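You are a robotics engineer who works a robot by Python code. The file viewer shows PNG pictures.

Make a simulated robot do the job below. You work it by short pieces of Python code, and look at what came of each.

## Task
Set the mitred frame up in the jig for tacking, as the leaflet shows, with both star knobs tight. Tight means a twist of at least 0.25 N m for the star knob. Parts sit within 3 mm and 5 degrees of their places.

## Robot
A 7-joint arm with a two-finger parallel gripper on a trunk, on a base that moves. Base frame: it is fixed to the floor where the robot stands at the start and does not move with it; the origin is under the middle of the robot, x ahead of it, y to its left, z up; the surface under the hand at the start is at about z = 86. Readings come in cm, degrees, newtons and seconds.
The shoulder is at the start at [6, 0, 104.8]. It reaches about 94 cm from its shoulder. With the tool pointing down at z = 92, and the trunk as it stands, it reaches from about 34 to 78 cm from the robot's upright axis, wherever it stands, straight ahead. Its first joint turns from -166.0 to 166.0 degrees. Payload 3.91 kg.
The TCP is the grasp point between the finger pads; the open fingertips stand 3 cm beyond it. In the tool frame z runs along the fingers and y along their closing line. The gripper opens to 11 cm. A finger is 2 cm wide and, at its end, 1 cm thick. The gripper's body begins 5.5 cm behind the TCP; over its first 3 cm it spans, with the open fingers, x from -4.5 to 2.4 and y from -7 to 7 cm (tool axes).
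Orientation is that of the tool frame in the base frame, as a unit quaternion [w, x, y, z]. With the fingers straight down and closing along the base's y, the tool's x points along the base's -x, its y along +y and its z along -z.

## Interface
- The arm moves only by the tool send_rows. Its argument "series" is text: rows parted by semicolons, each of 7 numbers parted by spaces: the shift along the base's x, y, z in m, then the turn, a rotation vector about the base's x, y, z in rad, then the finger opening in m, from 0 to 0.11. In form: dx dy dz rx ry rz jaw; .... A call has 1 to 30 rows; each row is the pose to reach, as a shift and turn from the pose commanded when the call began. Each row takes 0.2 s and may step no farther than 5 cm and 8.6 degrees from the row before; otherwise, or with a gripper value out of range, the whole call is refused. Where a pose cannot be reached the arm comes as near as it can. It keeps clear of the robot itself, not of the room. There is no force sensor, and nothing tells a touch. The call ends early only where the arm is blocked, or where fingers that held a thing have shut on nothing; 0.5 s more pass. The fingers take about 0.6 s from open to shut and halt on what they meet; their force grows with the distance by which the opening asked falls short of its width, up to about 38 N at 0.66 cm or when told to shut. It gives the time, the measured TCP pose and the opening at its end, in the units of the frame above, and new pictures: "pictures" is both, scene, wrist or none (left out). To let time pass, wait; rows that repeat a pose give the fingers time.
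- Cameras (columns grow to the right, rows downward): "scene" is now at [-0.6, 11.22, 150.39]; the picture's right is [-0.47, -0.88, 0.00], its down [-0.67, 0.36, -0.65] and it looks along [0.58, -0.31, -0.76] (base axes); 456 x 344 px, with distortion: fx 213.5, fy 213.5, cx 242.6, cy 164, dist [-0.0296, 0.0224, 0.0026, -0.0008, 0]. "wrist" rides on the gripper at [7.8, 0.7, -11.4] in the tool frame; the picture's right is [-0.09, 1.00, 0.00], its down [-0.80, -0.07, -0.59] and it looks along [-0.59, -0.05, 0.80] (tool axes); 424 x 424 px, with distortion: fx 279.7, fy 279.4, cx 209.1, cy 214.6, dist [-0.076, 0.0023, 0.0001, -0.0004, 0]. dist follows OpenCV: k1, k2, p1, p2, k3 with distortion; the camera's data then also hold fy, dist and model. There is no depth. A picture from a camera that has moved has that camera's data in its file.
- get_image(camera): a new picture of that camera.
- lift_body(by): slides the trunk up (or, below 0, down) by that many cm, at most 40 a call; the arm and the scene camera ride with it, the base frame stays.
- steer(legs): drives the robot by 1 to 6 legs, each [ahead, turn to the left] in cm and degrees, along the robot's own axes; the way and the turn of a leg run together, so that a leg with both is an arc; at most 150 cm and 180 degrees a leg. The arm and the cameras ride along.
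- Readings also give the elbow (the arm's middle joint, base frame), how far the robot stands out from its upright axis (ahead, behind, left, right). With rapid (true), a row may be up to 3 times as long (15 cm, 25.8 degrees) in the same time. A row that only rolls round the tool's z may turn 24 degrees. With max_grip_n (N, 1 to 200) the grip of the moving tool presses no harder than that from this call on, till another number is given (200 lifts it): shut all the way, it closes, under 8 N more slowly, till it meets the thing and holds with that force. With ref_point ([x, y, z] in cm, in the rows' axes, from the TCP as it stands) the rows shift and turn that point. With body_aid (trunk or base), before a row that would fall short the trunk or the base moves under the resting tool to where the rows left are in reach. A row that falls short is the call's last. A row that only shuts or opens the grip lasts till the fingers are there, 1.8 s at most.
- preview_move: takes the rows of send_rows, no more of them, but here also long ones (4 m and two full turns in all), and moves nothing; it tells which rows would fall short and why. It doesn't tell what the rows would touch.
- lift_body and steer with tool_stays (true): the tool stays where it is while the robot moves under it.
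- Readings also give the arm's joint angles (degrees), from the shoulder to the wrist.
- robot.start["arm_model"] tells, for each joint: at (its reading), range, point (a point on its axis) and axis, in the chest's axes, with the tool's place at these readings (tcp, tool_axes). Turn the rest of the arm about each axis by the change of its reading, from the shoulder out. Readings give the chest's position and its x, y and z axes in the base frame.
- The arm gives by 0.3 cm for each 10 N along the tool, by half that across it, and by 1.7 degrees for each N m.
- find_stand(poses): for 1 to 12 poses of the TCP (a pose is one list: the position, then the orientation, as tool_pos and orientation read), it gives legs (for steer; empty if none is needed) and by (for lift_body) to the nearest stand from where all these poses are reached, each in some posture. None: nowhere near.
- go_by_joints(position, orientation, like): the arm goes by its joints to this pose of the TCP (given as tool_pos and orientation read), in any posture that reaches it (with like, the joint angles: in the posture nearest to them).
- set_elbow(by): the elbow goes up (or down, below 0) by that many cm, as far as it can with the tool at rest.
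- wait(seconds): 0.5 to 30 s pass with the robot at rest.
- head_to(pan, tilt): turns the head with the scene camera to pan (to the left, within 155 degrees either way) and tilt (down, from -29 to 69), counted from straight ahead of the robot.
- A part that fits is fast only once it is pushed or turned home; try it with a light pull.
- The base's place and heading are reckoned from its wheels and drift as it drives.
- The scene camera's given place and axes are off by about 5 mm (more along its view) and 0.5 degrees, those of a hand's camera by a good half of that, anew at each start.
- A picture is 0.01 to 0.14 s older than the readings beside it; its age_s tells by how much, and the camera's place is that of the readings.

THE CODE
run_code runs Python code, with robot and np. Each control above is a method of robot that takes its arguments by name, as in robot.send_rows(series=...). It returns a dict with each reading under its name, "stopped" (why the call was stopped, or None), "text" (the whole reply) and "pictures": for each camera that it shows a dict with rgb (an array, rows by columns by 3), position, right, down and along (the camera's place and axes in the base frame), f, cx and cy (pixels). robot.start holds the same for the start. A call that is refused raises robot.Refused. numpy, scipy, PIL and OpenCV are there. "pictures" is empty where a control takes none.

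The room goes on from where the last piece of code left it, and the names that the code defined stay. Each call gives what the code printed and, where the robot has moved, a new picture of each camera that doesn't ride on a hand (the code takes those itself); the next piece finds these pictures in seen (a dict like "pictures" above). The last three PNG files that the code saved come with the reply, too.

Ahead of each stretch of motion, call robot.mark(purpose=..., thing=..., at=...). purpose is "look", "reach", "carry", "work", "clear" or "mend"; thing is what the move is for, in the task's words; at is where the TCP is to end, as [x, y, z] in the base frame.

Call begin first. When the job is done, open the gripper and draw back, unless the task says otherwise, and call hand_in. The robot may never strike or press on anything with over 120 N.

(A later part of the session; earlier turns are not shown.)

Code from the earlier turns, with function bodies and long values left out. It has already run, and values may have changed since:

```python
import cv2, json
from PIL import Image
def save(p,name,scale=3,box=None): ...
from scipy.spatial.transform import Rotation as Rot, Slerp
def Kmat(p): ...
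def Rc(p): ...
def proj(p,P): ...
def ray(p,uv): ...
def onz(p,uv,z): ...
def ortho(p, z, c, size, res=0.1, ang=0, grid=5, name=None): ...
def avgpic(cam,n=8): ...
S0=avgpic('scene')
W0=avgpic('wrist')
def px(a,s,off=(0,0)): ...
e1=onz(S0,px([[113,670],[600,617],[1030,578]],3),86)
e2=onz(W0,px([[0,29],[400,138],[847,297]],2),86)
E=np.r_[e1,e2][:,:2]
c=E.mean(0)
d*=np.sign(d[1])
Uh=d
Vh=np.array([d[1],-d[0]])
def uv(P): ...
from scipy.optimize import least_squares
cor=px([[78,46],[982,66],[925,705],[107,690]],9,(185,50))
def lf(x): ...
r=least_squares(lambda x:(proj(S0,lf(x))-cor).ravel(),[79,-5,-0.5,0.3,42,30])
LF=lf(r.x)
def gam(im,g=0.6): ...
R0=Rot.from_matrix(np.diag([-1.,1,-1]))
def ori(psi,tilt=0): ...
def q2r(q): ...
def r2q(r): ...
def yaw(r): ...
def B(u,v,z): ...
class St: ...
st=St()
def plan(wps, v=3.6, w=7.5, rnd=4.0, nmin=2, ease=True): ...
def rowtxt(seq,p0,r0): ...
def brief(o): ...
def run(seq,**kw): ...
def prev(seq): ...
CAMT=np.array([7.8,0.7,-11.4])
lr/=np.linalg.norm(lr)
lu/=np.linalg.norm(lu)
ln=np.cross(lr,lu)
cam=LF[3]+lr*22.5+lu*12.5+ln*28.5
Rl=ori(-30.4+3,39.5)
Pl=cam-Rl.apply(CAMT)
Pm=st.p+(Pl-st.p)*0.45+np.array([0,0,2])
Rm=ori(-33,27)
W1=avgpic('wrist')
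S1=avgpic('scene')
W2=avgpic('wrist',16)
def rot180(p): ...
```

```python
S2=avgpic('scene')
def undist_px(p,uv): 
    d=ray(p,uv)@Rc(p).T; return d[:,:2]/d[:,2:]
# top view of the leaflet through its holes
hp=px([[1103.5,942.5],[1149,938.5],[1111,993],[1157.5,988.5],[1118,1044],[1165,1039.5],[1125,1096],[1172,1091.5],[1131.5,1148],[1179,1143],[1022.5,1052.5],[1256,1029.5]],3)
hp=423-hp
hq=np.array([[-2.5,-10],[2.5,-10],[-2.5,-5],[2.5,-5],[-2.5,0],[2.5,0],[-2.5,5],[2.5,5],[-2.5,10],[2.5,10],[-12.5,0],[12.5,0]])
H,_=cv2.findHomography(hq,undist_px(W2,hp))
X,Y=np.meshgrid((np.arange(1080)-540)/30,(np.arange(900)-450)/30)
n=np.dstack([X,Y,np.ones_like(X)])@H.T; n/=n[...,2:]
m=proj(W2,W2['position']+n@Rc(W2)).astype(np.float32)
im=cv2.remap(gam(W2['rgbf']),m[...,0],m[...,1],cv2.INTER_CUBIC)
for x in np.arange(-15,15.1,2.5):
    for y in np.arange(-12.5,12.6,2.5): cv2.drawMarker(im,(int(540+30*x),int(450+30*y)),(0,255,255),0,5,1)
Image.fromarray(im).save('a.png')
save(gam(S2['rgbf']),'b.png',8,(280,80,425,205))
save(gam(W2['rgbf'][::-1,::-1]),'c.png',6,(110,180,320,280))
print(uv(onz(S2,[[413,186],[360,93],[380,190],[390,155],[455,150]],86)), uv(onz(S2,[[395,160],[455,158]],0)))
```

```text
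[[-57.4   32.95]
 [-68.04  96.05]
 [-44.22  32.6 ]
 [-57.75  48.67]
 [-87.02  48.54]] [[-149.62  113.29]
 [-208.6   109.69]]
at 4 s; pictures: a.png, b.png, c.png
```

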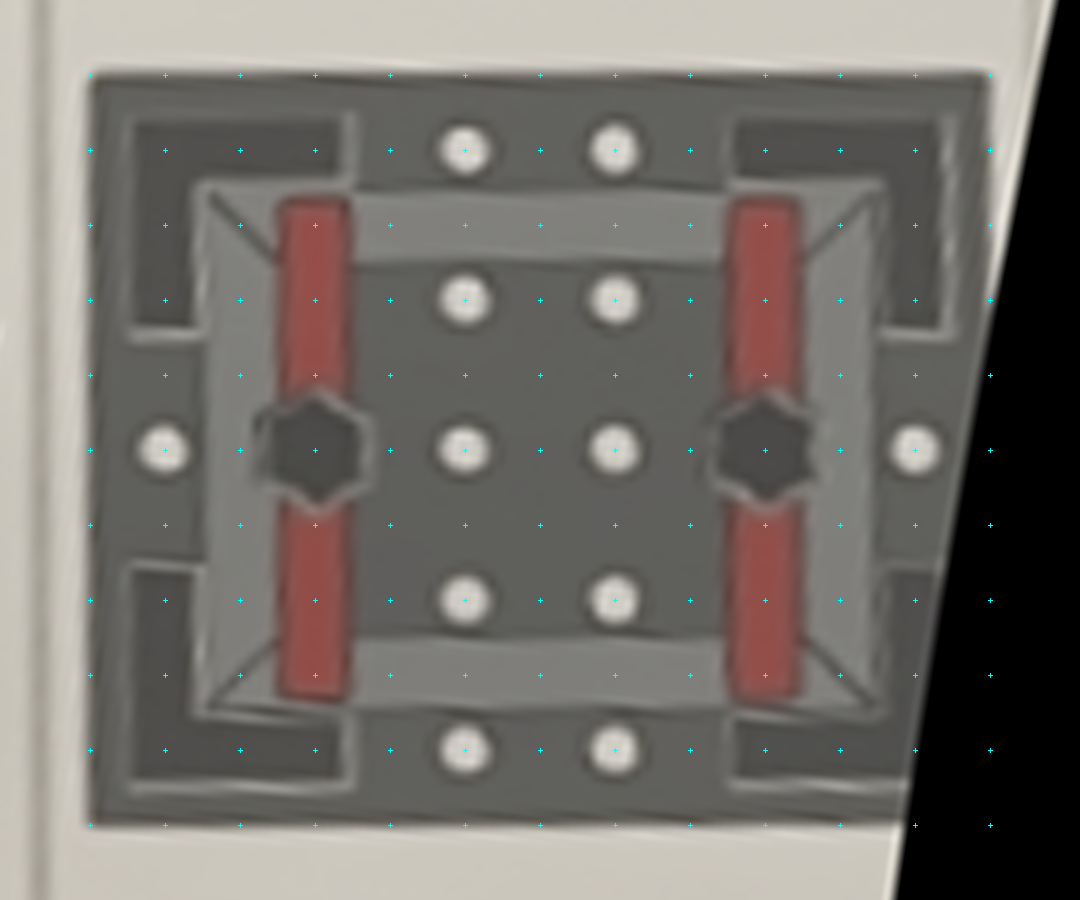

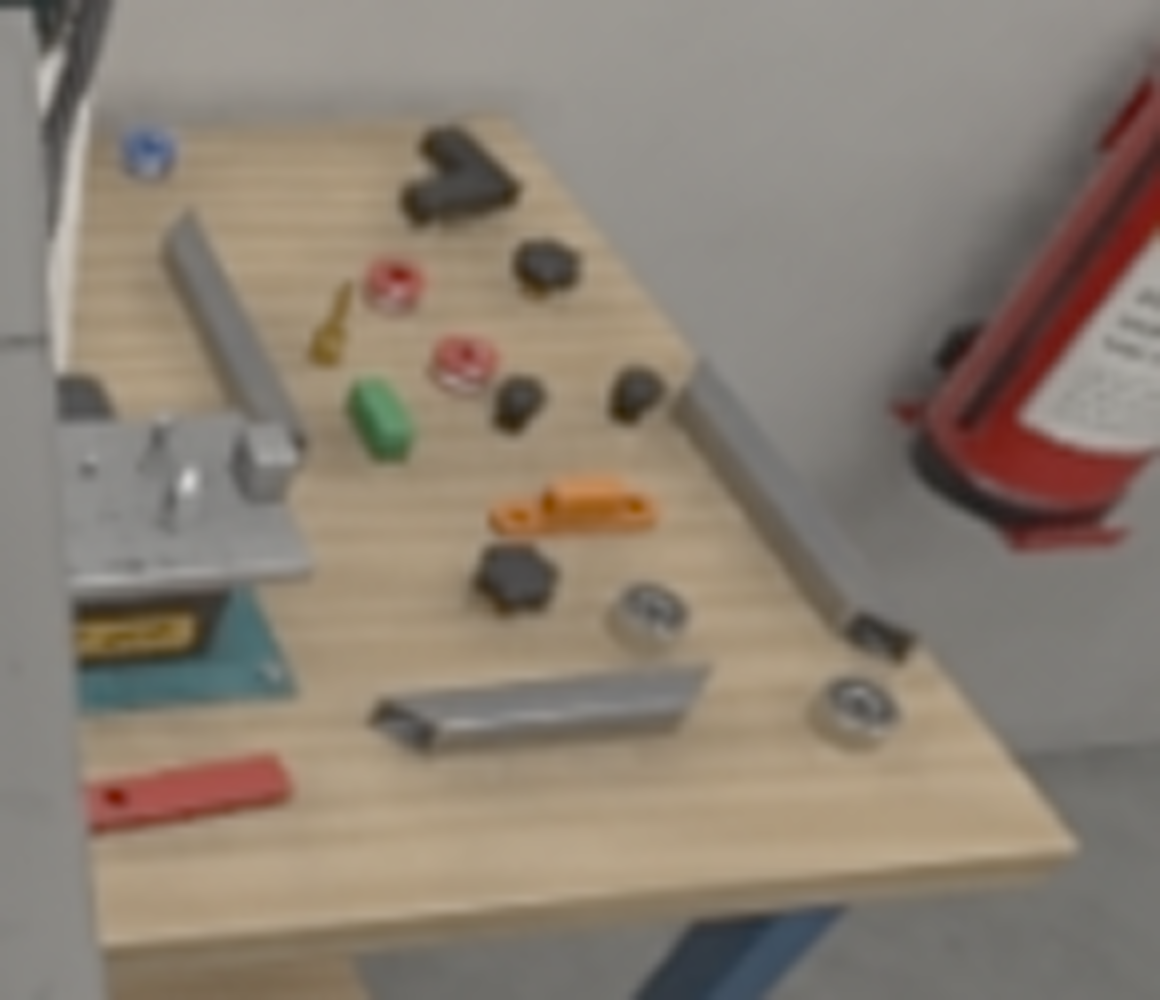

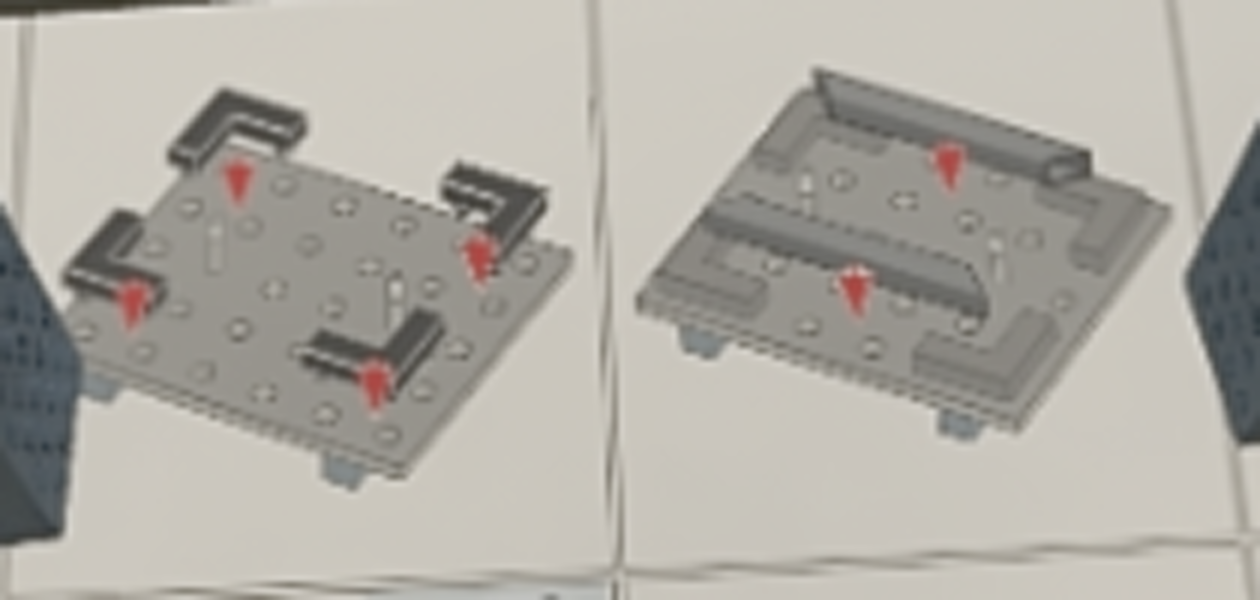

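```python
def tri(obs):
    A=np.zeros((3,3)); b=np.zeros(3)
    for p,q in obs:
        d=ray(p,q)[0]; M=np.eye(3)-np.outer(d,d); A+=M; b+=M@p['position']
    X=np.linalg.solve(A,b); return X,[proj(p,X)-np.array(q) for p,q in obs]
# jig holes in S0 (9x crop at 35,120); jig frame: a = along long side (left, ~u), b = depth (~v)
hs={(12.5,10):(386,316),(7.5,10):(507,306),(2.5,10):(626,297),(-2.5,10):(744,286),(-7.5,10):(861,276),(-12.5,10):(978,266),
(7.5,5):(465,391),(2.5,5):(590,380),(-2.5,5):(712,370),(-7.5,5):(833,359),(-12.5,5):(954,349),
(12.5,0):(289,495),(2.5,0):(550,472),(-2.5,0):(680,461),(-12.5,0):(931,439),
(12.5,-5):(233,599),(7.5,-5):(371,586),(2.5,-5):(507,573),(-2.5,-5):(642,561),(-7.5,-5):(774,549),(-12.5,-5):(905,538),
(12.5,-10):(172,711),(7.5,-10):(317,697),(2.5,-10):(460,683),(-2.5,-10):(601,670),(-7.5,-10):(740,658),(-12.5,-10):(877,646)}
hq=np.array(list(hs.keys())); hp=px(list(hs.values()),9,(35,120))
def JP(J,ab,h=0):
    ab=np.asarray(ab,float); t=np.radians(J[3]); bv=np.array([np.cos(t),np.sin(t),0]); av=np.array([-np.sin(t),np.cos(t),0])
    return np.array(J[:3])+ab[...,0:1]*av+ab[...,1:2]*bv+np.array([0,0,1.])*np.asarray(h,float)[...,None]
r=least_squares(lambda J:(proj(S0,JP(J,hq))-hp).ravel(),[65,35,90,-21]); JIG=r.x; print(JIG,uv(JIG[:3]),r.fun.std())
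def s2(a): return px(a,8,(280,80))
def w1(a): return 423-px(a,2.5)
def w0(a): return px(a,5,(0,60))
for n,o in dict(knob2=[(S2,s2([546,262])),(W1,w1([953,617]))],knob1=[(S2,s2([516,573])),(W0,w0([205,388]))],t3far=[(S2,s2([190,210])),(W1,w1([713,618]))],
   t2in=[(S2,s2([432,722])),(W0,w0([440,192]))],barhole=[(S2,s2([116,797])),(W0,w0([927,270]))],red=[(S2,s2([466,355])),(W0,w0([105,742])),(W1,w1([940,695]))],
   brass=[(S2,s2([345,283])),(W1,w1([851,660]))],screw=[(S2,s2([271,670])),(W0,w0([613,376]))],shaft=[(W0,w0([690,643])),(W1,w1([846,919]))]).items():
    X,e=tri(o); print(n,X,uv(X),np.ravel(e))
AV=np.degrees(np.arctan2(Vh[1],Vh[0]))
def orthob(p,z,c,size,res=0.1,name=None,g=0.6):
    q=dict(p); q['rgb']=gam(p.get('rgbf',p['rgb']),g)
    im=ortho(q,z,B(c[0],c[1],0),size,res,AV,0); Hh,Ww=im.shape[:2]
    for u in range(-100,100,5):
        for v in range(0,120,5):
            x=int(round(Ww/2-(u-c[0])/res)); y=int(round(Hh/2-(v-c[1])/res))
            cv2.drawMarker(im,(x,y),(0,0,255),0,5,1)
            if u%10==0 and v%10==0: cv2.putText(im,f"{u},{v}",(x+3,y-3),0,0.4,(0,0,255),1)
    if name: Image.fromarray(im).save(name)
    return im
orthob(S2,88.5,(-35,62),(60,66),0.07,'a.png'); orthob(S0,88.5,(25,55),(100,55),0.08,'b.png');
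```

```text
[ 66.05  33.23  90.2  -21.54] [55.41 48.95] 0.08977577446295794
knob2 [ 50.27 -72.93  90.16] [-49.    73.79] [ 0.04 -0.13  0.05 -0.3 ]
knob1 [ 32.93 -53.82  88.39] [-37.72  50.58] [0.52 0.17 1.03 0.87]
t3far [ 61.39 -54.25  92.93] [-27.52  77.16] [ 0.04 -0.09  0.11 -0.24]
t2in [ 27.61 -43.22  88.18] [-29.85  41.71] [0.92 0.33 1.69 1.7 ]
barhole [ 32.09 -28.18  86.53] [-14.22  40.27] [0.39 0.29 0.55 0.96]
red [ 47.35 -65.09  88.06] [-42.8   68.17] [0.94 0.02 1.69 0.29 0.67 0.28]
brass [ 50.8  -56.22  93.95] [-33.29  68.07] [ 0.03 -0.08  0.1  -0.22]
screw [ 34.81 -39.92  86.39] [-24.1   47.16] [0.47 0.3  0.75 1.05]
shaft [ 39.54 -35.99  97.53] [-18.7   50.09] [-0.24  0.44 -0.08 -0.84]
at 4 s; pictures: a.png, b.png
```

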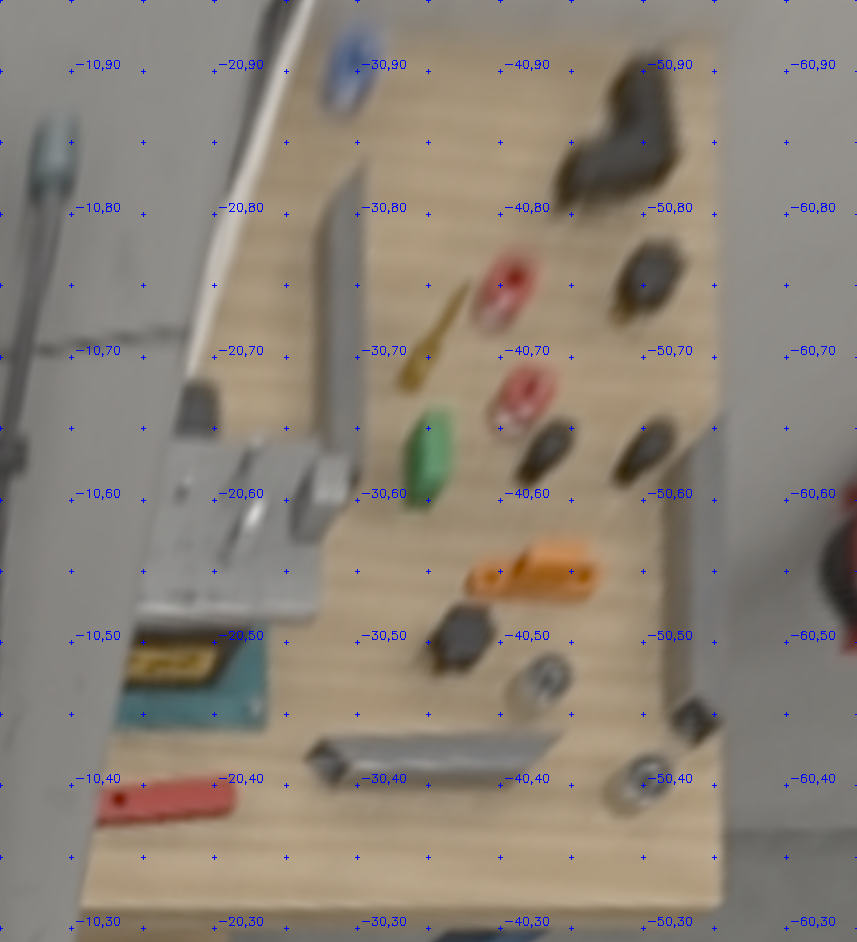

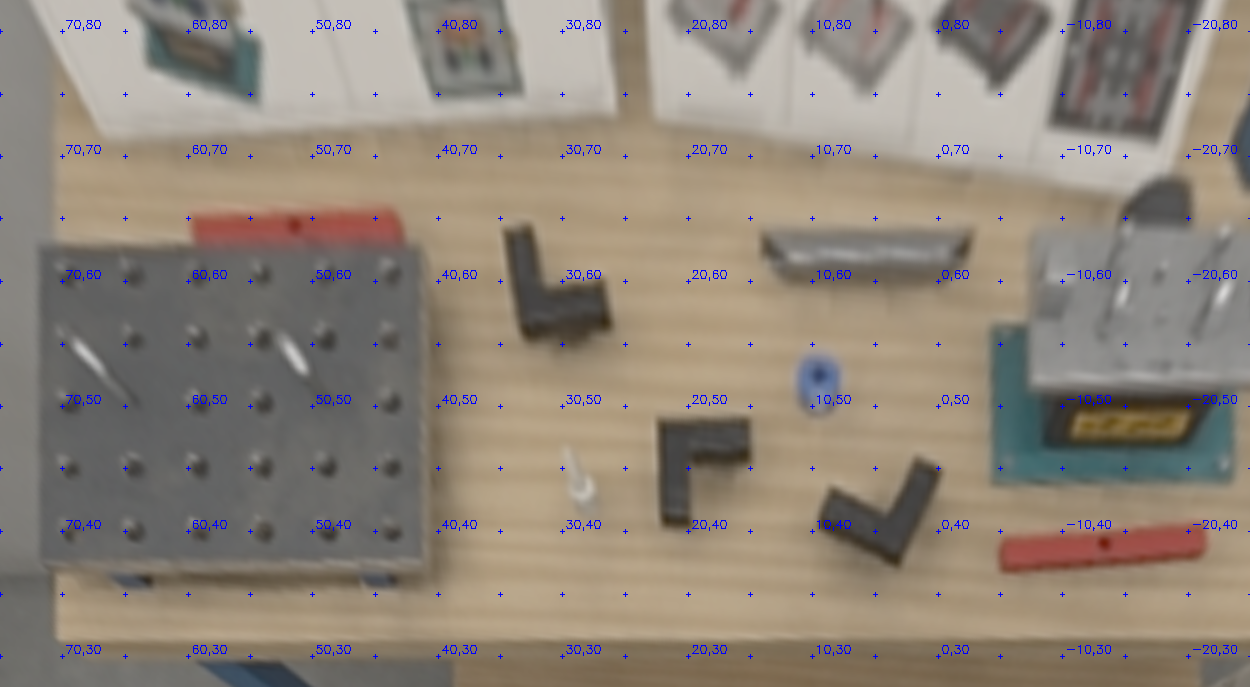

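```python
save(gam(W1['rgbf'][::-1,::-1],0.5),'a.png',14,(325,212,400,268))
save(gam(W0['rgbf'][::-1,::-1],0.5),'b.png',9,(45,225,185,300))
AM=robot.start['arm_model']; AP=np.array(AM['point']); AX=np.array(AM['axis']); AT=np.array(AM['at']); RG=np.array(AM['range'])
def fk(q):
    R=np.eye(3); t=np.zeros(3)
    for i in range(7):
        Ri=Rot.from_rotvec(AX[i]/np.linalg.norm(AX[i])*np.radians(q[i]-AT[i])).as_matrix(); ti=AP[i]-Ri@AP[i]
        t=R@ti+t; R=R@Ri
    return R@np.array(AM['tcp'])+t, R@np.array(AM['tool_axes']).T
p,R=fk(st.last['joint angles']); print(p+[0,0,104.8],st.last['tool_pos'],Pl)
for j4 in (2,5,10,15,20,25,30,40,50):
    p,R=fk([0,0,0,j4,0,0,0]); print(j4,np.linalg.norm(p-20.5*R[:,2]-[6,0,0]))
X,e=tri([(W0,w0([1092,600])),(S0,px([812,464],3))]); print(X,uv(X),e)
```

```text
[ 63.36 -23.77 107.42] [63.38, -23.79, 107.53] [ 63.39 -23.76 107.43]
2 73.13054938679485
5 73.27007695778197
10 73.39118692050587
15 73.37282420309032
20 73.21502393417218
25 72.91808799940816
30 72.4825844985743
40 71.19947167435477
50 69.3755040133853
[ 41.97 -23.39  92.97] [-6.1  47.66] [array([0.59, 1.64]), array([0.5 , 0.61])]
at 4 s; pictures: a.png, b.png
```

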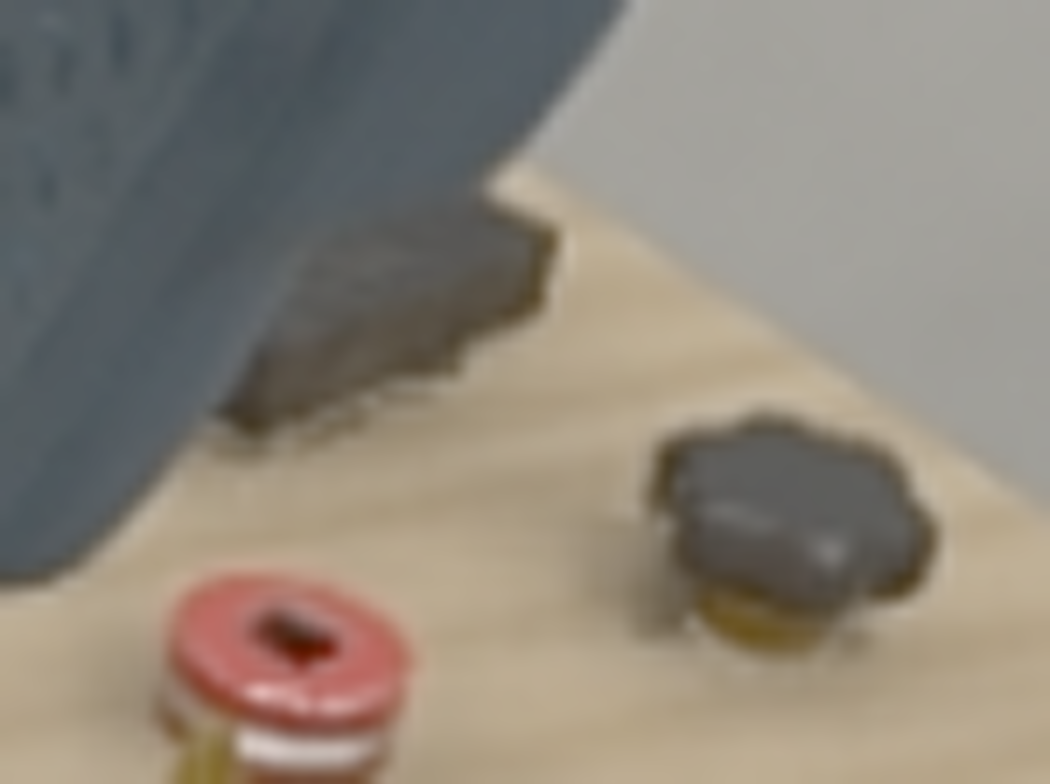

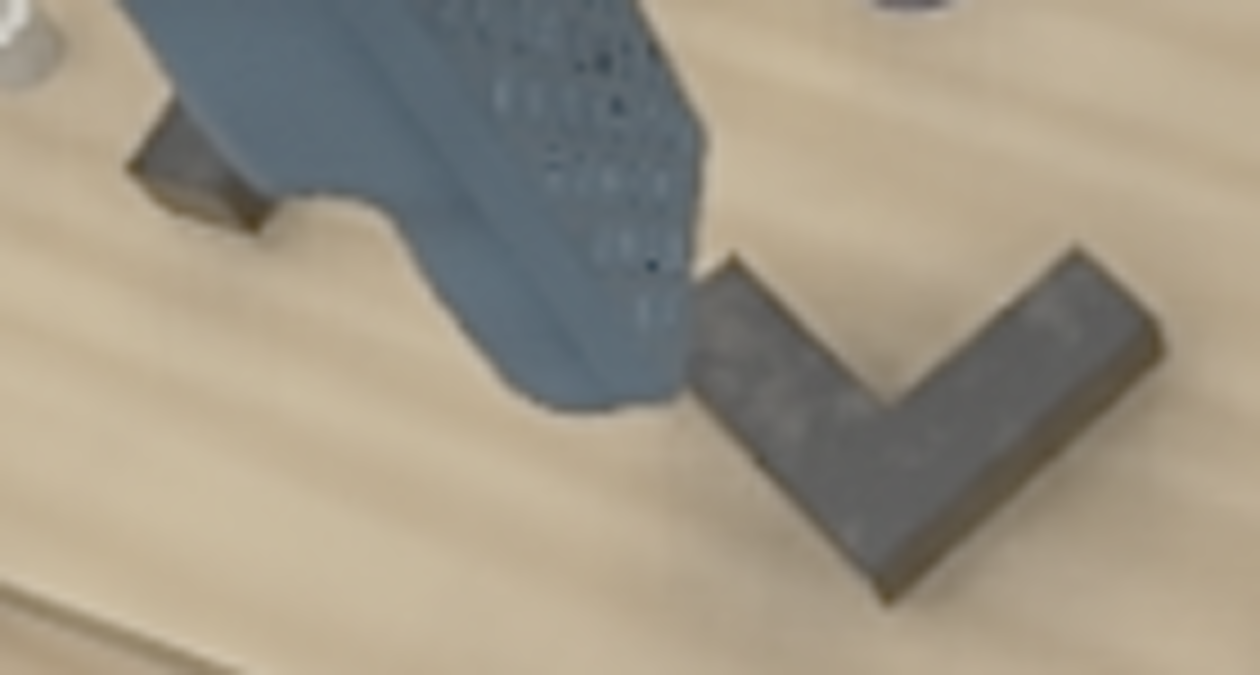

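```python
def orib(psi,tilt=0): return ori(psi+AV,tilt)
LOG=[]
def wp(tag,n=10):
    p=avgpic('wrist',n); p['tag']=tag; p['cmd']=(st.p.copy(),st.r); p['o']={k:v for k,v in st.last.items() if k!='pictures'}; LOG.append(p); return p
def mk(purpose,thing,at): robot.mark(purpose=purpose,thing=thing,at=[round(float(x),2) for x in at])
def showw(p,name,s=4,g=0.6,rows=260): save(gam(p['rgbf'][:rows][::-1,::-1],g),name,s)
Pa=B(6,50,106); Ra=orib(38,16); Pb=B(6.5,40.8,98); Rb=orib(63)
prev(plan([(Pa,Ra,8),(Pb,Rb,6)]))
mk('reach','corner stop',B(6.5,40.8,90))
run(plan([(Pa,Ra,8)])); W3=wp('midC')
run(plan([(Pb,Rb,6)])); W4=wp('hoverC')
showw(W3,'a.png',3); showw(W4,'b.png',3)
```

```text
every row is in reach
t 6.7 stop None pos [ 48.61 -13.06 106.01] err [-0.03 -0.03  0.01] rerr [-0.06 -0.04 -0.03] w 8.11 
   J [19.7, 7.5, -1.9, 116.4, 14.3, 44.3, -47.0] chest [-0.04, -0.02, 104.8] elbow [13.86, -3.12, 141.8]
t 8.3 stop None pos [40.34 -8.99 98.06] err [0.05 0.15 0.06] rerr [ 0.12 -0.32  0.05] w 6.1 
   J [15.5, 8.1, 0.8, 129.9, 0.0, 41.8, -56.0] chest [-0.04, -0.01, 104.8] elbow [14.89, -2.28, 141.94]
at 8 s; pictures: scene, a.png, b.png
```

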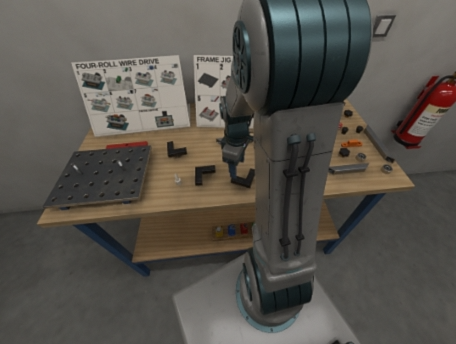

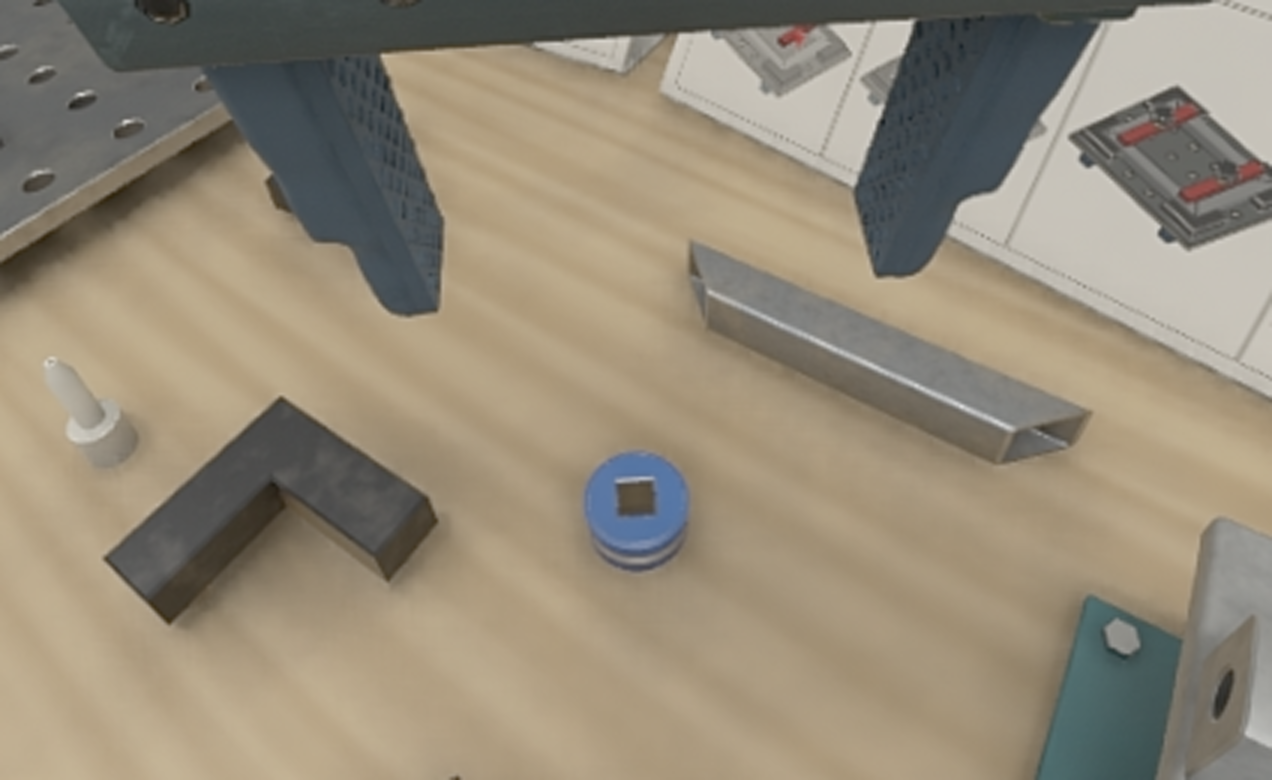

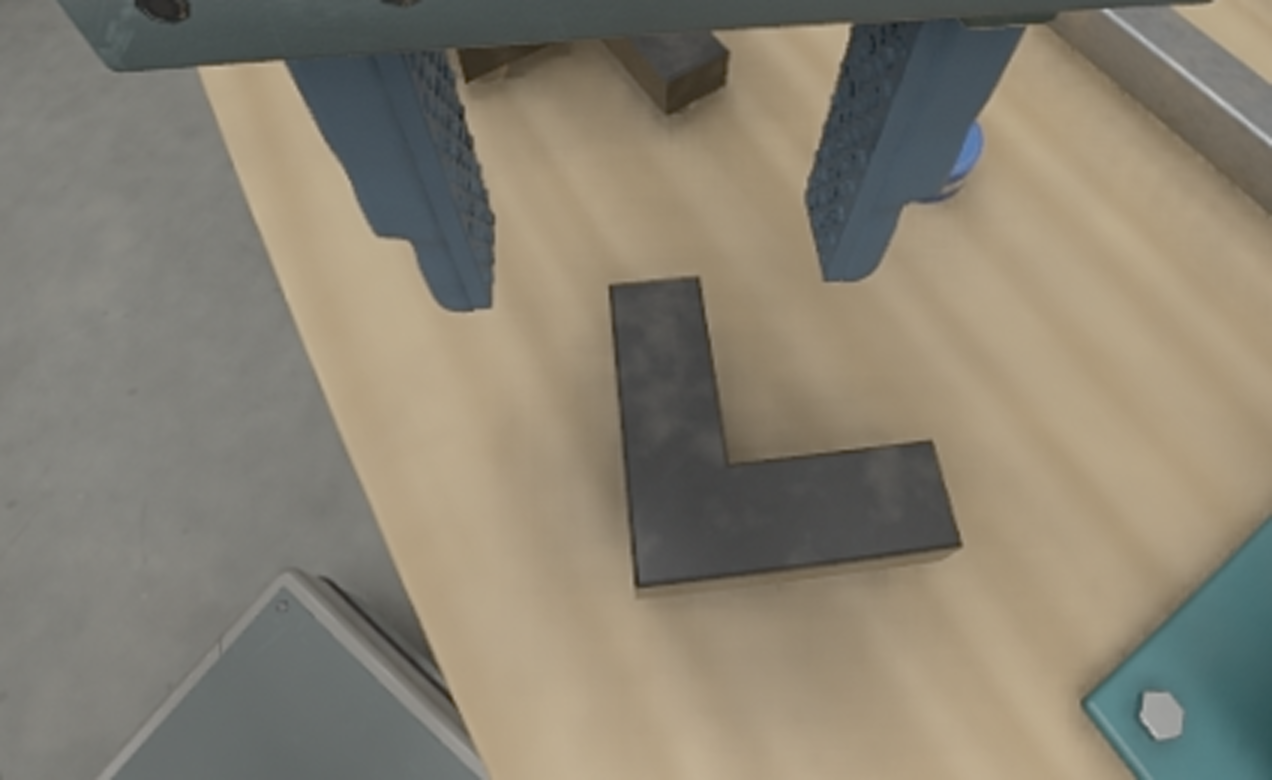

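```python
def wpx(a,s=3,rows=260): q=px(a,s); return np.array([423,rows-1])-q
def Lpts(a,b,w,h):
    t=np.array([[0,0],[a,0],[a,w],[w,w],[w,b],[0,b]],float)
    return np.r_[np.c_[t,np.zeros(6)],np.c_[t,np.full(6,-h)]]
def T(x,P): return Rot.from_euler('ZYX',x[3:6],degrees=True).apply(P)+x[:3]
def w0b(a): return 423-px(a,9,(45,225))
obsC=[(W4,i,wpx(q)) for i,q in {0:(635,587),1:(962,545),2:(932,440),3:(728,464),4:(699,276),5:(609,285),6:(637,598)}.items()]+[(W0,i,w0b(q)) for i,q in {2:(1078,247),3:(889,407),4:(733,253),6:(888,608),7:(1169,350),1:(1160,318)}.items()]
obsB=[(W3,i,wpx(q)) for i,q in {0:(281,397),1:(104,558),2:(149,598),3:(273,482),4:(375,556),5:(429,497),8:(169,625),10:(388,582),11:(438,522)}.items()]+[(W4,i,wpx(q)) for i,q in {4:(668,85),5:(729,52),10:(668,114),11:(727,83)}.items()]
def f(x):
    L=Lpts(*x[12:16]); C=T(x[:6],L); Bq=T(x[6:12],L)
    return np.r_[np.ravel([proj(p,C[i])-q for p,i,q in obsC]),np.ravel([proj(p,Bq[i])-q for p,i,q in obsB])]
r=least_squares(f,np.r_[B(3,38,89),-49,0,0,B(22,49,89),158,0,0,7.4,7.4,2.4,1.8]); print(r.x[:6],r.x[6:12],r.x[12:],r.fun.std()); print(r.fun.reshape(-1,2).T)
xC=r.x[:6]; xB=r.x[6:12]; dims=r.x[12:]
print(T(xC,Lpts(*dims))); print(T(xB,Lpts(*dims)))
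save(gam(W4['rgbf'][::-1,::-1],0.45),'a.png',10,(140,170,260,215))
save(gam(W3['rgbf'][::-1,::-1],0.45),'b.png',8,(25,285,160,385))
```

```text
[ 36.06 -11.82  88.36 -47.98  -1.31  -1.5 ] [ 53.68   2.62  88.15 159.61  -0.69   1.17] [7.6  7.72 2.52 1.62] 0.5149528294632645
[[-0.39 -0.35 -0.01 -0.53 -0.4  -0.36 -0.41  0.69  0.99  0.92  0.79  0.33  0.68 -0.36 -0.26  0.26  0.18 -0.77 -0.53  0.21 -0.3  -0.56  0.38  0.12  0.74  0.68]
 [ 0.05 -0.22  0.31  0.16  0.01  0.03 -0.12  0.06 -0.96 -0.52 -1.22 -0.7  -0.39 -0.3  -0.1  -0.93  0.54 -0.64  0.04  0.6   0.22  0.21  0.92  0.13  0.11 -0.13]]
[[ 36.06 -11.82  88.36]
 [ 41.15 -17.46  88.54]
 [ 43.03 -15.78  88.47]
 [ 39.63 -12.    88.36]
 [ 43.49  -8.53  88.22]
 [ 41.8   -6.66  88.16]
 [ 36.06 -11.87  86.75]
 [ 41.14 -17.52  86.92]
 [ 43.02 -15.83  86.85]
 [ 39.62 -12.06  86.74]
 [ 43.48  -8.59  86.6 ]
 [ 41.79  -6.71  86.54]]
[[53.68  2.62 88.15]
 [46.55  5.27 88.24]
 [45.67  2.9  88.29]
 [50.43  1.13 88.23]
 [48.62 -3.74 88.33]
 [50.99 -4.62 88.3 ]
 [53.65  2.59 86.53]
 [46.52  5.24 86.62]
 [45.64  2.87 86.67]
 [50.4   1.11 86.61]
 [48.59 -3.76 86.71]
 [50.96 -4.64 86.68]]
at 8 s; pictures: a.png, b.png
```

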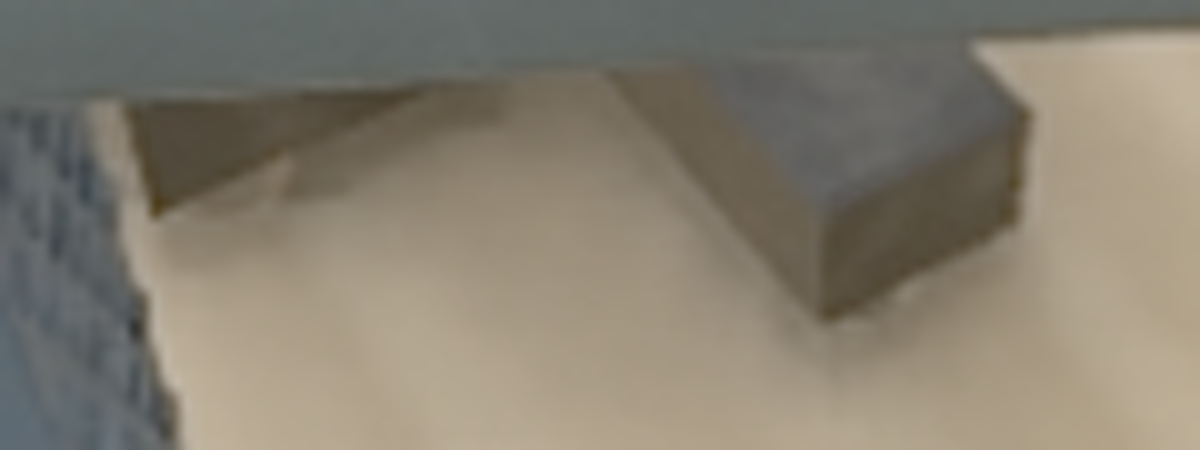

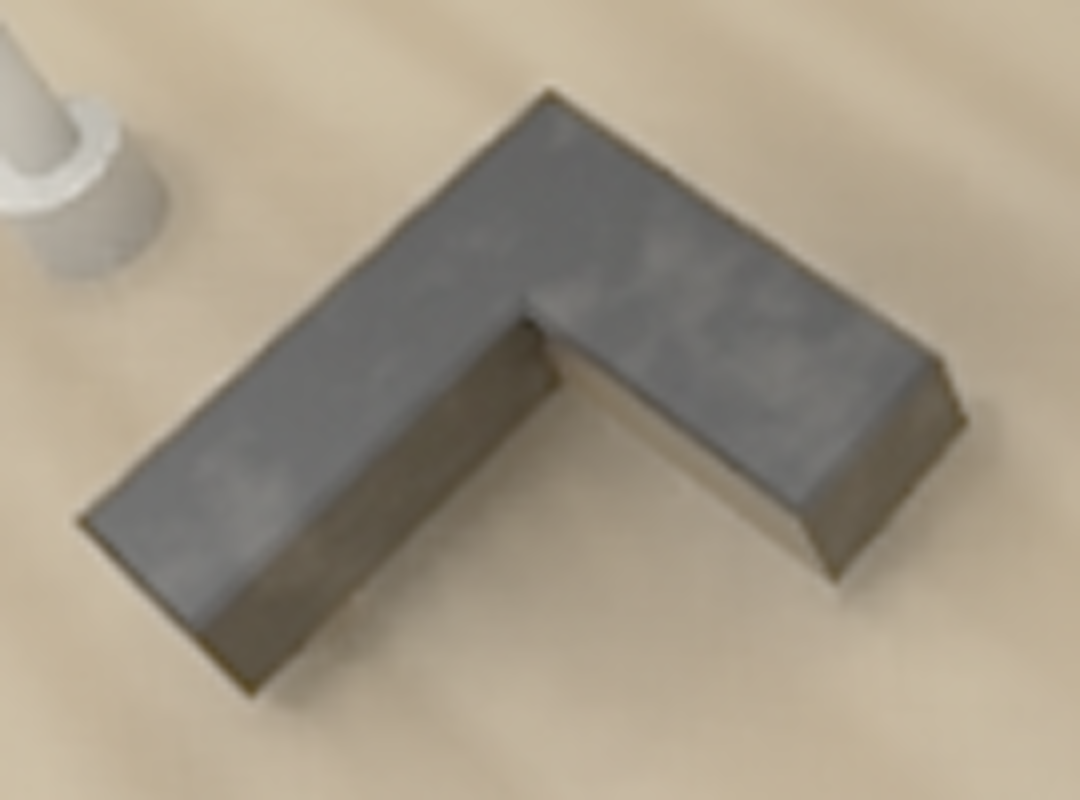

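```python
CR=Rc(W0)@ori(0).as_matrix()  # rough camera axes in the tool
print(CR)
def fkb(o):
    p,R=fk(o['joint angles']); A=np.array(o['chest axes']).T
    return A@p+o['chest position'], Rot.from_matrix(A@R)
for p in LOG:
    o=p['o']; pc,rc=p['cmd']; pf,rf=fkb(o); rm=q2r(o['orientation'])
    print(p['tag'],'fk',pf-pc,(rf*rc.inv()).as_rotvec(degrees=True),'read',o['tool_pos']-pc,(rm*rc.inv()).as_rotvec(degrees=True))
    for nm,pp,rr in (('cmd',pc,rc),('fk',pf,rf),('read',o['tool_pos'],rm)):
        print('  cam in',nm,rr.inv().apply(p['position']-pp),Rot.from_matrix(Rc(p)@rr.as_matrix()@CR.T).as_rotvec(degrees=True))
for p,pp,rr in ((W1,Pm,Rm),(W2,Pl,Rl)): print('  cam in cmd',rr.inv().apply(p['position']-pp),Rot.from_matrix(Rc(p)@rr.as_matrix()@CR.T).as_rotvec(degrees=True))
print([robot.get_image(camera='wrist')['pictures']['wrist']['position'] for i in range(3)])
save(gam(W4['rgbf'][::-1,::-1],0.55),'a.png',6,(110,170,330,280))
```

```text
[[-0.09  1.   -0.  ]
 [-0.8  -0.07 -0.59]
 [-0.59 -0.05  0.8 ]]
midC fk [-0.18  0.01 -0.11] [0.   0.09 0.05] read [-0.03 -0.03  0.01] [-0.06 -0.04 -0.03]
  cam in cmd [  7.73   0.85 -11.37] [ 0.05 -0.04  0.06]
  cam in fk [  7.55   0.81 -11.42] [0.14 0.01 0.05]
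  cam in read [  7.69   0.86 -11.35] [ 0.02 -0.1   0.03]
hoverC fk [-0.09  0.16 -0.09] [ 0.07 -0.21  0.12] read [0.05 0.15 0.06] [ 0.12 -0.32  0.05]
  cam in cmd [  7.78   0.88 -11.33] [ 0.2  -0.08  0.26]
  cam in fk [  7.78   0.7  -11.45] [-0.01 -0.07  0.12]
  cam in read [  7.86   0.79 -11.32] [-0.13 -0.12  0.16]
  cam in cmd [  7.83   0.89 -11.47] [0.03 0.14 0.03]
  cam in cmd [  7.78   0.67 -11.38] [-0.06 -0.07 -0.07]
[array([ 33.85, -13.6 , 109.33]), array([ 33.85, -13.6 , 109.33]), array([ 33.85, -13.6 , 109.33])]
at 8 s; pictures: a.png
```

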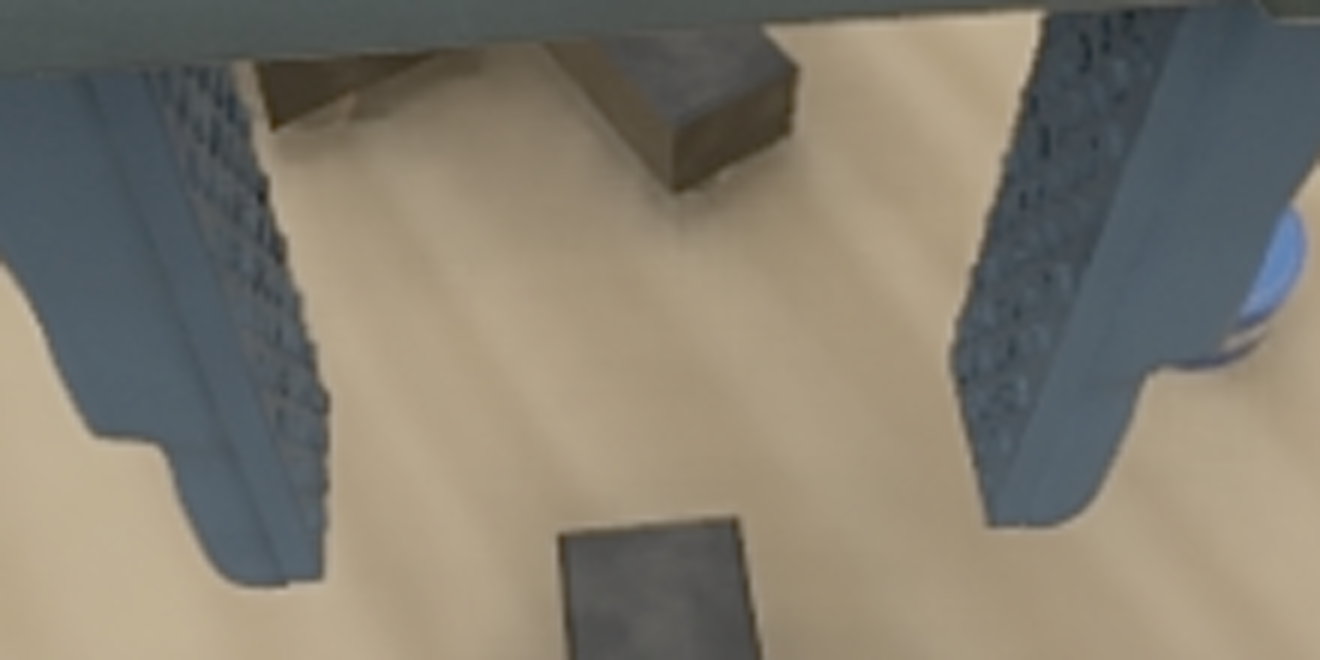

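```python
def toolpose(p):
    o=p['o']; pf,rf=fkb(o); rm=q2r(o['orientation'])
    rcam=Rot.from_matrix(Rc(p).T@CR); pcam=p['position']-rf.apply(CT0)
    return (pf+np.array([0.08,0,0.08])+np.array(o['tool_pos'])+pcam)/3, Rot.concatenate([rf,rm,rcam]).mean()
CR=Rot.from_matrix([Rc(p)@rr.as_matrix() for p,rr in ((W0,ori(0)),(W1,Rm),(W2,Rl),(W3,fkb(W3['o'])[1]),(W4,fkb(W4['o'])[1]))]).mean().as_matrix()
CT0=np.array([7.77,0.74,-11.4])
CAL=np.zeros(6)
def camat(pos,rot,cal=None,base=W0):
    cal=CAL if cal is None else cal
    A=Rot.from_rotvec(cal[3:],degrees=True).as_matrix()@CR@rot.as_matrix().T
    q={k:base[k] for k in ('f','fy','cx','cy','dist')}; q.update(position=np.array(pos)+rot.apply(CT0+cal[:3]),right=A[0],down=A[1],along=A[2]); return q
def w4c(a): return 423-px(a,6,(110,170))
FOBS=[(1,3.05,w4c((323,579))),(1,-3.05,w4c((989,526))),(-1,3.05,w4c((330,405))),(-1,-3.05,w4c((951,352))),(1,5.51,w0b((683,398))),(-1,5.51,w0b((706,137))),(1,-5.51,w0((541,548))),(-1,-5.51,w0((582,685)))]
I3=Rot.identity()
def fres(cal,hw=1.0,tz=3.0,dy=0):
    c=camat([0,0,0],I3,cal); return np.ravel([proj(c,[s*hw,y+np.sign(y)*dy,tz])-q for s,y,q in FOBS])
print(fres(np.zeros(6)).reshape(-1,2).T)
r=least_squares(lambda x:np.r_[fres(x[:6],*x[6:])/0.4,x[:3]/0.25,x[3:6]/0.3,(x[6]-1)/0.1,(x[7]-3)/0.15,x[8]/0.1],np.r_[np.zeros(6),1,3,0]); print(r.x,r.fun, np.sqrt(np.diag(np.linalg.inv(r.jac.T@r.jac))))
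```

```text
[[ 1.56  4.48  2.11  4.81  2.73  1.67  3.46  4.56]
 [-1.56 -1.67  0.28 -0.97 -2.06  0.03 -1.39  0.26]]
[ 0.07  0.16 -0.08 -0.1  -0.12  0.08  0.95  3.03  0.11] [-0.78  0.34  0.08  0.16  0.8   0.74  0.53 -2.19  0.94 -0.66 -1.01  0.29 -1.18  0.56  0.75  0.71  0.28  0.66 -0.33 -0.33 -0.39  0.25 -0.46  0.2   1.08] [0.09 0.08 0.15 0.28 0.25 0.11 0.01 0.13 0.03]
at 8 s; pictures: none, as the robot has not moved
```

```python
CAL=r.x[:6].copy()
from scipy.ndimage import map_coordinates, gaussian_filter1d
def cam(p,cal=None): return camat(*toolpose(p),cal)
def camT(cal=None): return camat([0,0,0],I3,cal)
def gmask(p,extra=()):
    m=np.ones((424,424),np.uint8); c=camT(); h=p['o']['width']/2+0.1
    cv2.fillPoly(m,[np.array([[0,252],[424,230],[424,424],[0,424]])],0)
    for s in (1,-1):
        for pts in ([[x,s*(h+y),z] for x in (-1,1) for y in (0,1.1) for z in (-5.5,3.03)],[[x,s*(h+y),z] for x in (-1,1) for y in (0,1.75) for z in (-5.5,0.9)]):
            cv2.fillConvexPoly(m,cv2.convexHull(np.round(proj(c,pts)).astype(np.int32)),0)
    for poly in extra: cv2.fillConvexPoly(m,cv2.convexHull(np.round(poly).astype(np.int32)),0)
    m[:2]=0; m[:,:2]=0; m[:,-2:]=0
    return cv2.erode(m,np.ones((5,5),np.uint8))
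def edgefind(img,q,n,k,tang=1.0):
    s=np.arange(-k-1,k+1.01,0.25); t=np.stack([-n[:,1],n[:,0]],1); prof=0
    for a in (-tang,0,tang):
        xy=q[:,None]+a*t[:,None]+s[None,:,None]*n[:,None]
        prof=prof+np.stack([map_coordinates(img[...,c],[xy[...,1],xy[...,0]],order=1,mode='nearest') for c in range(3)],-1)/3
    g=np.linalg.norm(gaussian_filter1d(prof,2.0,axis=1,order=1),axis=2)*4
    i=g[:,4:-4].argmax(1)+4; ii=np.arange(len(q)); a,b,c=g[ii,i-1],g[ii,i],g[ii,i+1]
    d=s[i]+0.25*np.clip(0.5*(a-c)/np.minimum(a-2*b+c,-1e-6),-1,1)
    return q+d[:,None]*n,b*((b>=a)&(b>=c))
def segpts(segs,n=12,m=0.1):
    segs=np.asarray(segs,float); t=np.linspace(m,1-m,n)[None,:,None]
    P=segs[:,0:1]*(1-t)+segs[:,1:2]*t; D=np.broadcast_to((segs[:,1]-segs[:,0])[:,None],P.shape)
    D=D.reshape(-1,3); return P.reshape(-1,3),D/np.linalg.norm(D,axis=1,keepdims=True)
def measure(p,c,P,D,k,mask,thr=5,tang=1.0):
    q=proj(c,P); t=proj(c,P+0.01*D)-q; t/=np.linalg.norm(t,axis=1,keepdims=True)+1e-12; n=np.stack([-t[:,1],t[:,0]],1)
    Hh,Ww=mask.shape; ok=(q[:,0]>1)&(q[:,0]<Ww-2)&(q[:,1]>1)&(q[:,1]<Hh-2); qi=np.clip(np.round(q).astype(int),0,[Ww-1,Hh-1]); ok&=mask[qi[:,1],qi[:,0]]>0
    e,g=edgefind(p['rgbf'],q,n,k,tang); ok&=g>thr
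    return ok,e[ok],n[ok]
def efit(views,model,x0,sig,ks=(5,3,2,1.5),thr=5,name=None,zoom=4):
    # views: (picture, camera, mask); model(x, i)-> points, tangents
    x=np.array(x0,float); x0=x.copy(); sig=np.array(sig,float); fr=sig>0
    for k in ks:
        M=[measure(p,c,*model(x,i),k,m,thr) for i,(p,c,m) in enumerate(views)]
        def f(y):
            xx=x0.copy(); xx[fr]=y
            return np.r_[np.concatenate([((proj(v[1],model(xx,i)[0][ok])-e)*n).sum(1) for i,(v,(ok,e,n)) in enumerate(zip(views,M))]),0.3*(y-x0[fr])/sig[fr]]
        r=least_squares(f,x[fr],loss='cauchy' if k<=3 else 'soft_l1',f_scale=0.5); x[fr]=r.x
    res=r.fun[:-fr.sum()]; print('fit',x,'n',len(res),'mad',round(np.median(abs(res)),2))
    if name:
        ims=[]
        for i,(p,c,m) in enumerate(views):
            im=cv2.resize(gam(p['rgbf'][:260]),None,fx=zoom,fy=zoom,interpolation=cv2.INTER_CUBIC)
            for q in proj(c,model(x,i)[0][M[i][0]]): cv2.circle(im,tuple(np.round((q+.5)*zoom-.5).astype(int).tolist()),1,(0,255,0),-1)
            ims.append(im[::-1,::-1])
        Image.fromarray(np.vstack(ims)).save(name)
    efit.M=M
    return x
def Lmodel(x,i=0):
    L=T(x,Lpts(x[6],x[6],x[7],1.6)); return segpts([[L[k],L[(k+1)%6]] for k in range(6)])
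c4=cam(W4)
xC=efit([(W4,c4,gmask(W4))],Lmodel,np.r_[xC[:4],0,0,7.5,2.5],[1,1,1,5,0,0,0,0.2],name='a.png',zoom=3)
xC2=efit([(W4,c4,gmask(W4))],Lmodel,xC,[1,1,1,5,3,3,0,0.2])
xB=efit([(W3,cam(W3),gmask(W3)),(W4,c4,gmask(W4))],Lmodel,np.r_[xB[:4],0,0,7.5,2.5],[1,1,1,5,0,0,0.3,0.2])
```

```text
fit [ 35.83 -11.75  89.01 -47.75   0.     0.     7.5    2.5 ] n 72 mad 0.07
fit [ 35.83 -11.75  89.   -47.78  -0.1   -0.     7.5    2.5 ] n 72 mad 0.07
fit [ 53.53   3.03  88.03 160.35   0.     0.     7.68   2.57] n 82 mad 0.24
at 8 s; pictures: a.png
```

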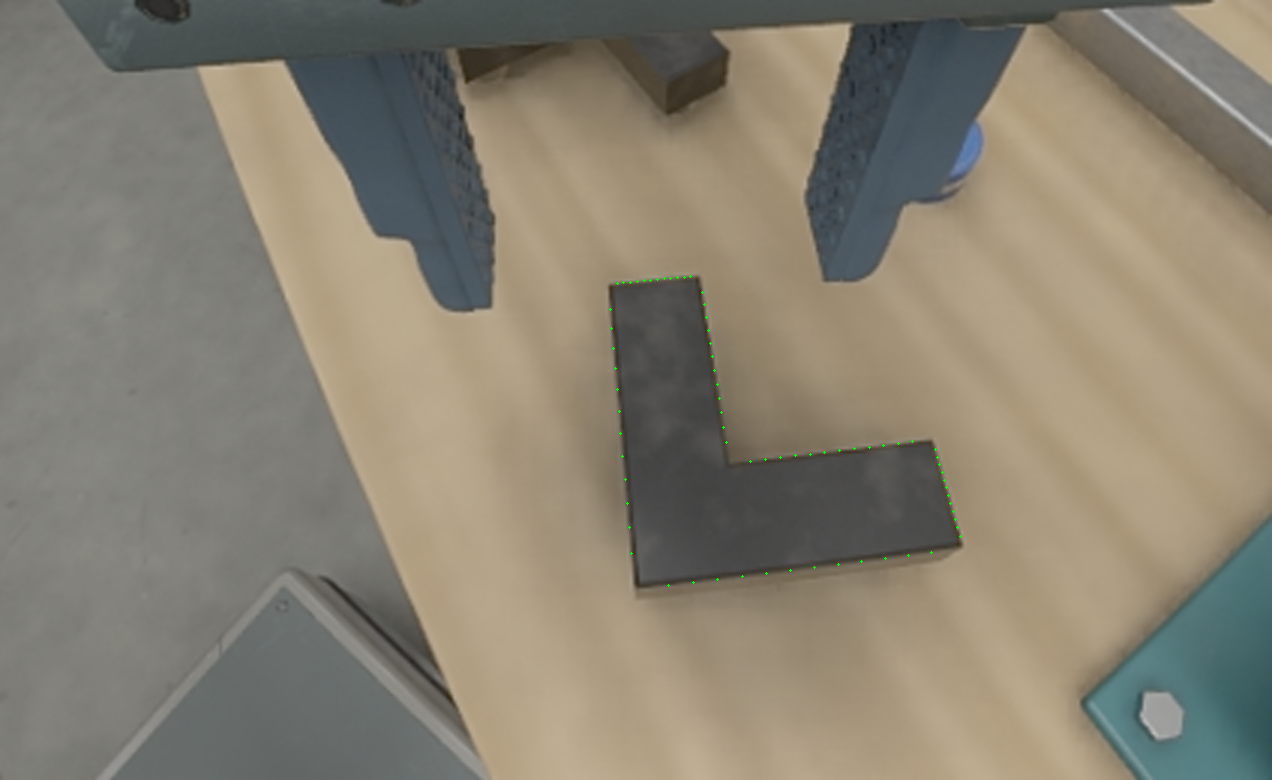

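```python
def prism(x,poly,h,c,both=False,n=12):
    # poly counter-clockwise in the part's frame, top at z=0
    poly=np.asarray(poly,float); N=len(poly); top=T(x,np.c_[poly,np.zeros(N)]); bot=T(x,np.c_[poly,np.full(N,-h)]); segs=[]
    for k in range(N):
        k2=(k+1)%N; a=c[k]
        if a<=0 or both and a>0.3: segs.append([top[k],top[k2]])
        if a>0.3: segs.append([bot[k],bot[k2]])
        elif 0<a<=0.3: segs.append([top[k],top[k2]])
    return segpts(segs,n)
def facing(x,poly,c):
    poly=np.asarray(poly,float); N=len(poly); R=Rot.from_euler('ZYX',x[3:6],degrees=True); e=R.inv().apply(c['position']-x[:3]); out=[]
    for k in range(N):
        d=poly[(k+1)%N]-poly[k]; nn=np.array([d[1],-d[0]])/np.linalg.norm(d); out.append((e[:2]-poly[k])@nn/abs(e[2]))
    return out
LP=Lpts(7.5,7.5,2.5,1)[:6,:2]
def fitL(p,x0,sig=(1,1,1,5,0,0,0),c=None,name=None,ks=(8,5,3,2,1.5)):
    c=cam(p) if c is None else c; fa=facing(np.array(x0),LP,c)
    return efit([(p,c,gmask(p))],lambda x,i:prism(x,LP,x[6],fa),x0,sig,ks,name=name,zoom=3)
xB=fitL(W3,np.r_[53.2,2.4,89,160,0,0,1.6],(1,1,1,5,0,0,0.5),ks=(4,3,2,1.5),name='b.png')
G=T(xC,[1.25,3.9,1.8]); Rg=ori(xC[3]+90); print(G)
mk('reach','corner stop',G)
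run(plan([(G+[0,0,3],Rg,4.6),(G,Rg,4.4)],v=2.2)); W5=wp('atC')
xC5=fitL(W5,np.r_[xC[:6],1.6],(1,1,1,5,2,2,0),name='a.png')
```

```text
fit [ 53.06   2.3   88.93 159.57   0.     0.     1.74] n 72 mad 0.06
[ 39.56 -10.06  90.81]
t 10.0 stop None pos [ 39.57 -10.17  90.67] err [ 0.01 -0.11 -0.14] rerr [ 0.08 -0.21 -0.16] w 4.53 
   J [17.1, 16.9, 0.3, 134.2, 0.1, 28.6, -59.0] chest [-0.06, -0.01, 104.79] elbow [20.03, -4.19, 140.2]
fit [ 35.8  -11.75  89.   -41.21   0.01  -0.13   1.6 ] n 4 mad 0.11
at 10 s; pictures: scene, b.png, a.png
```

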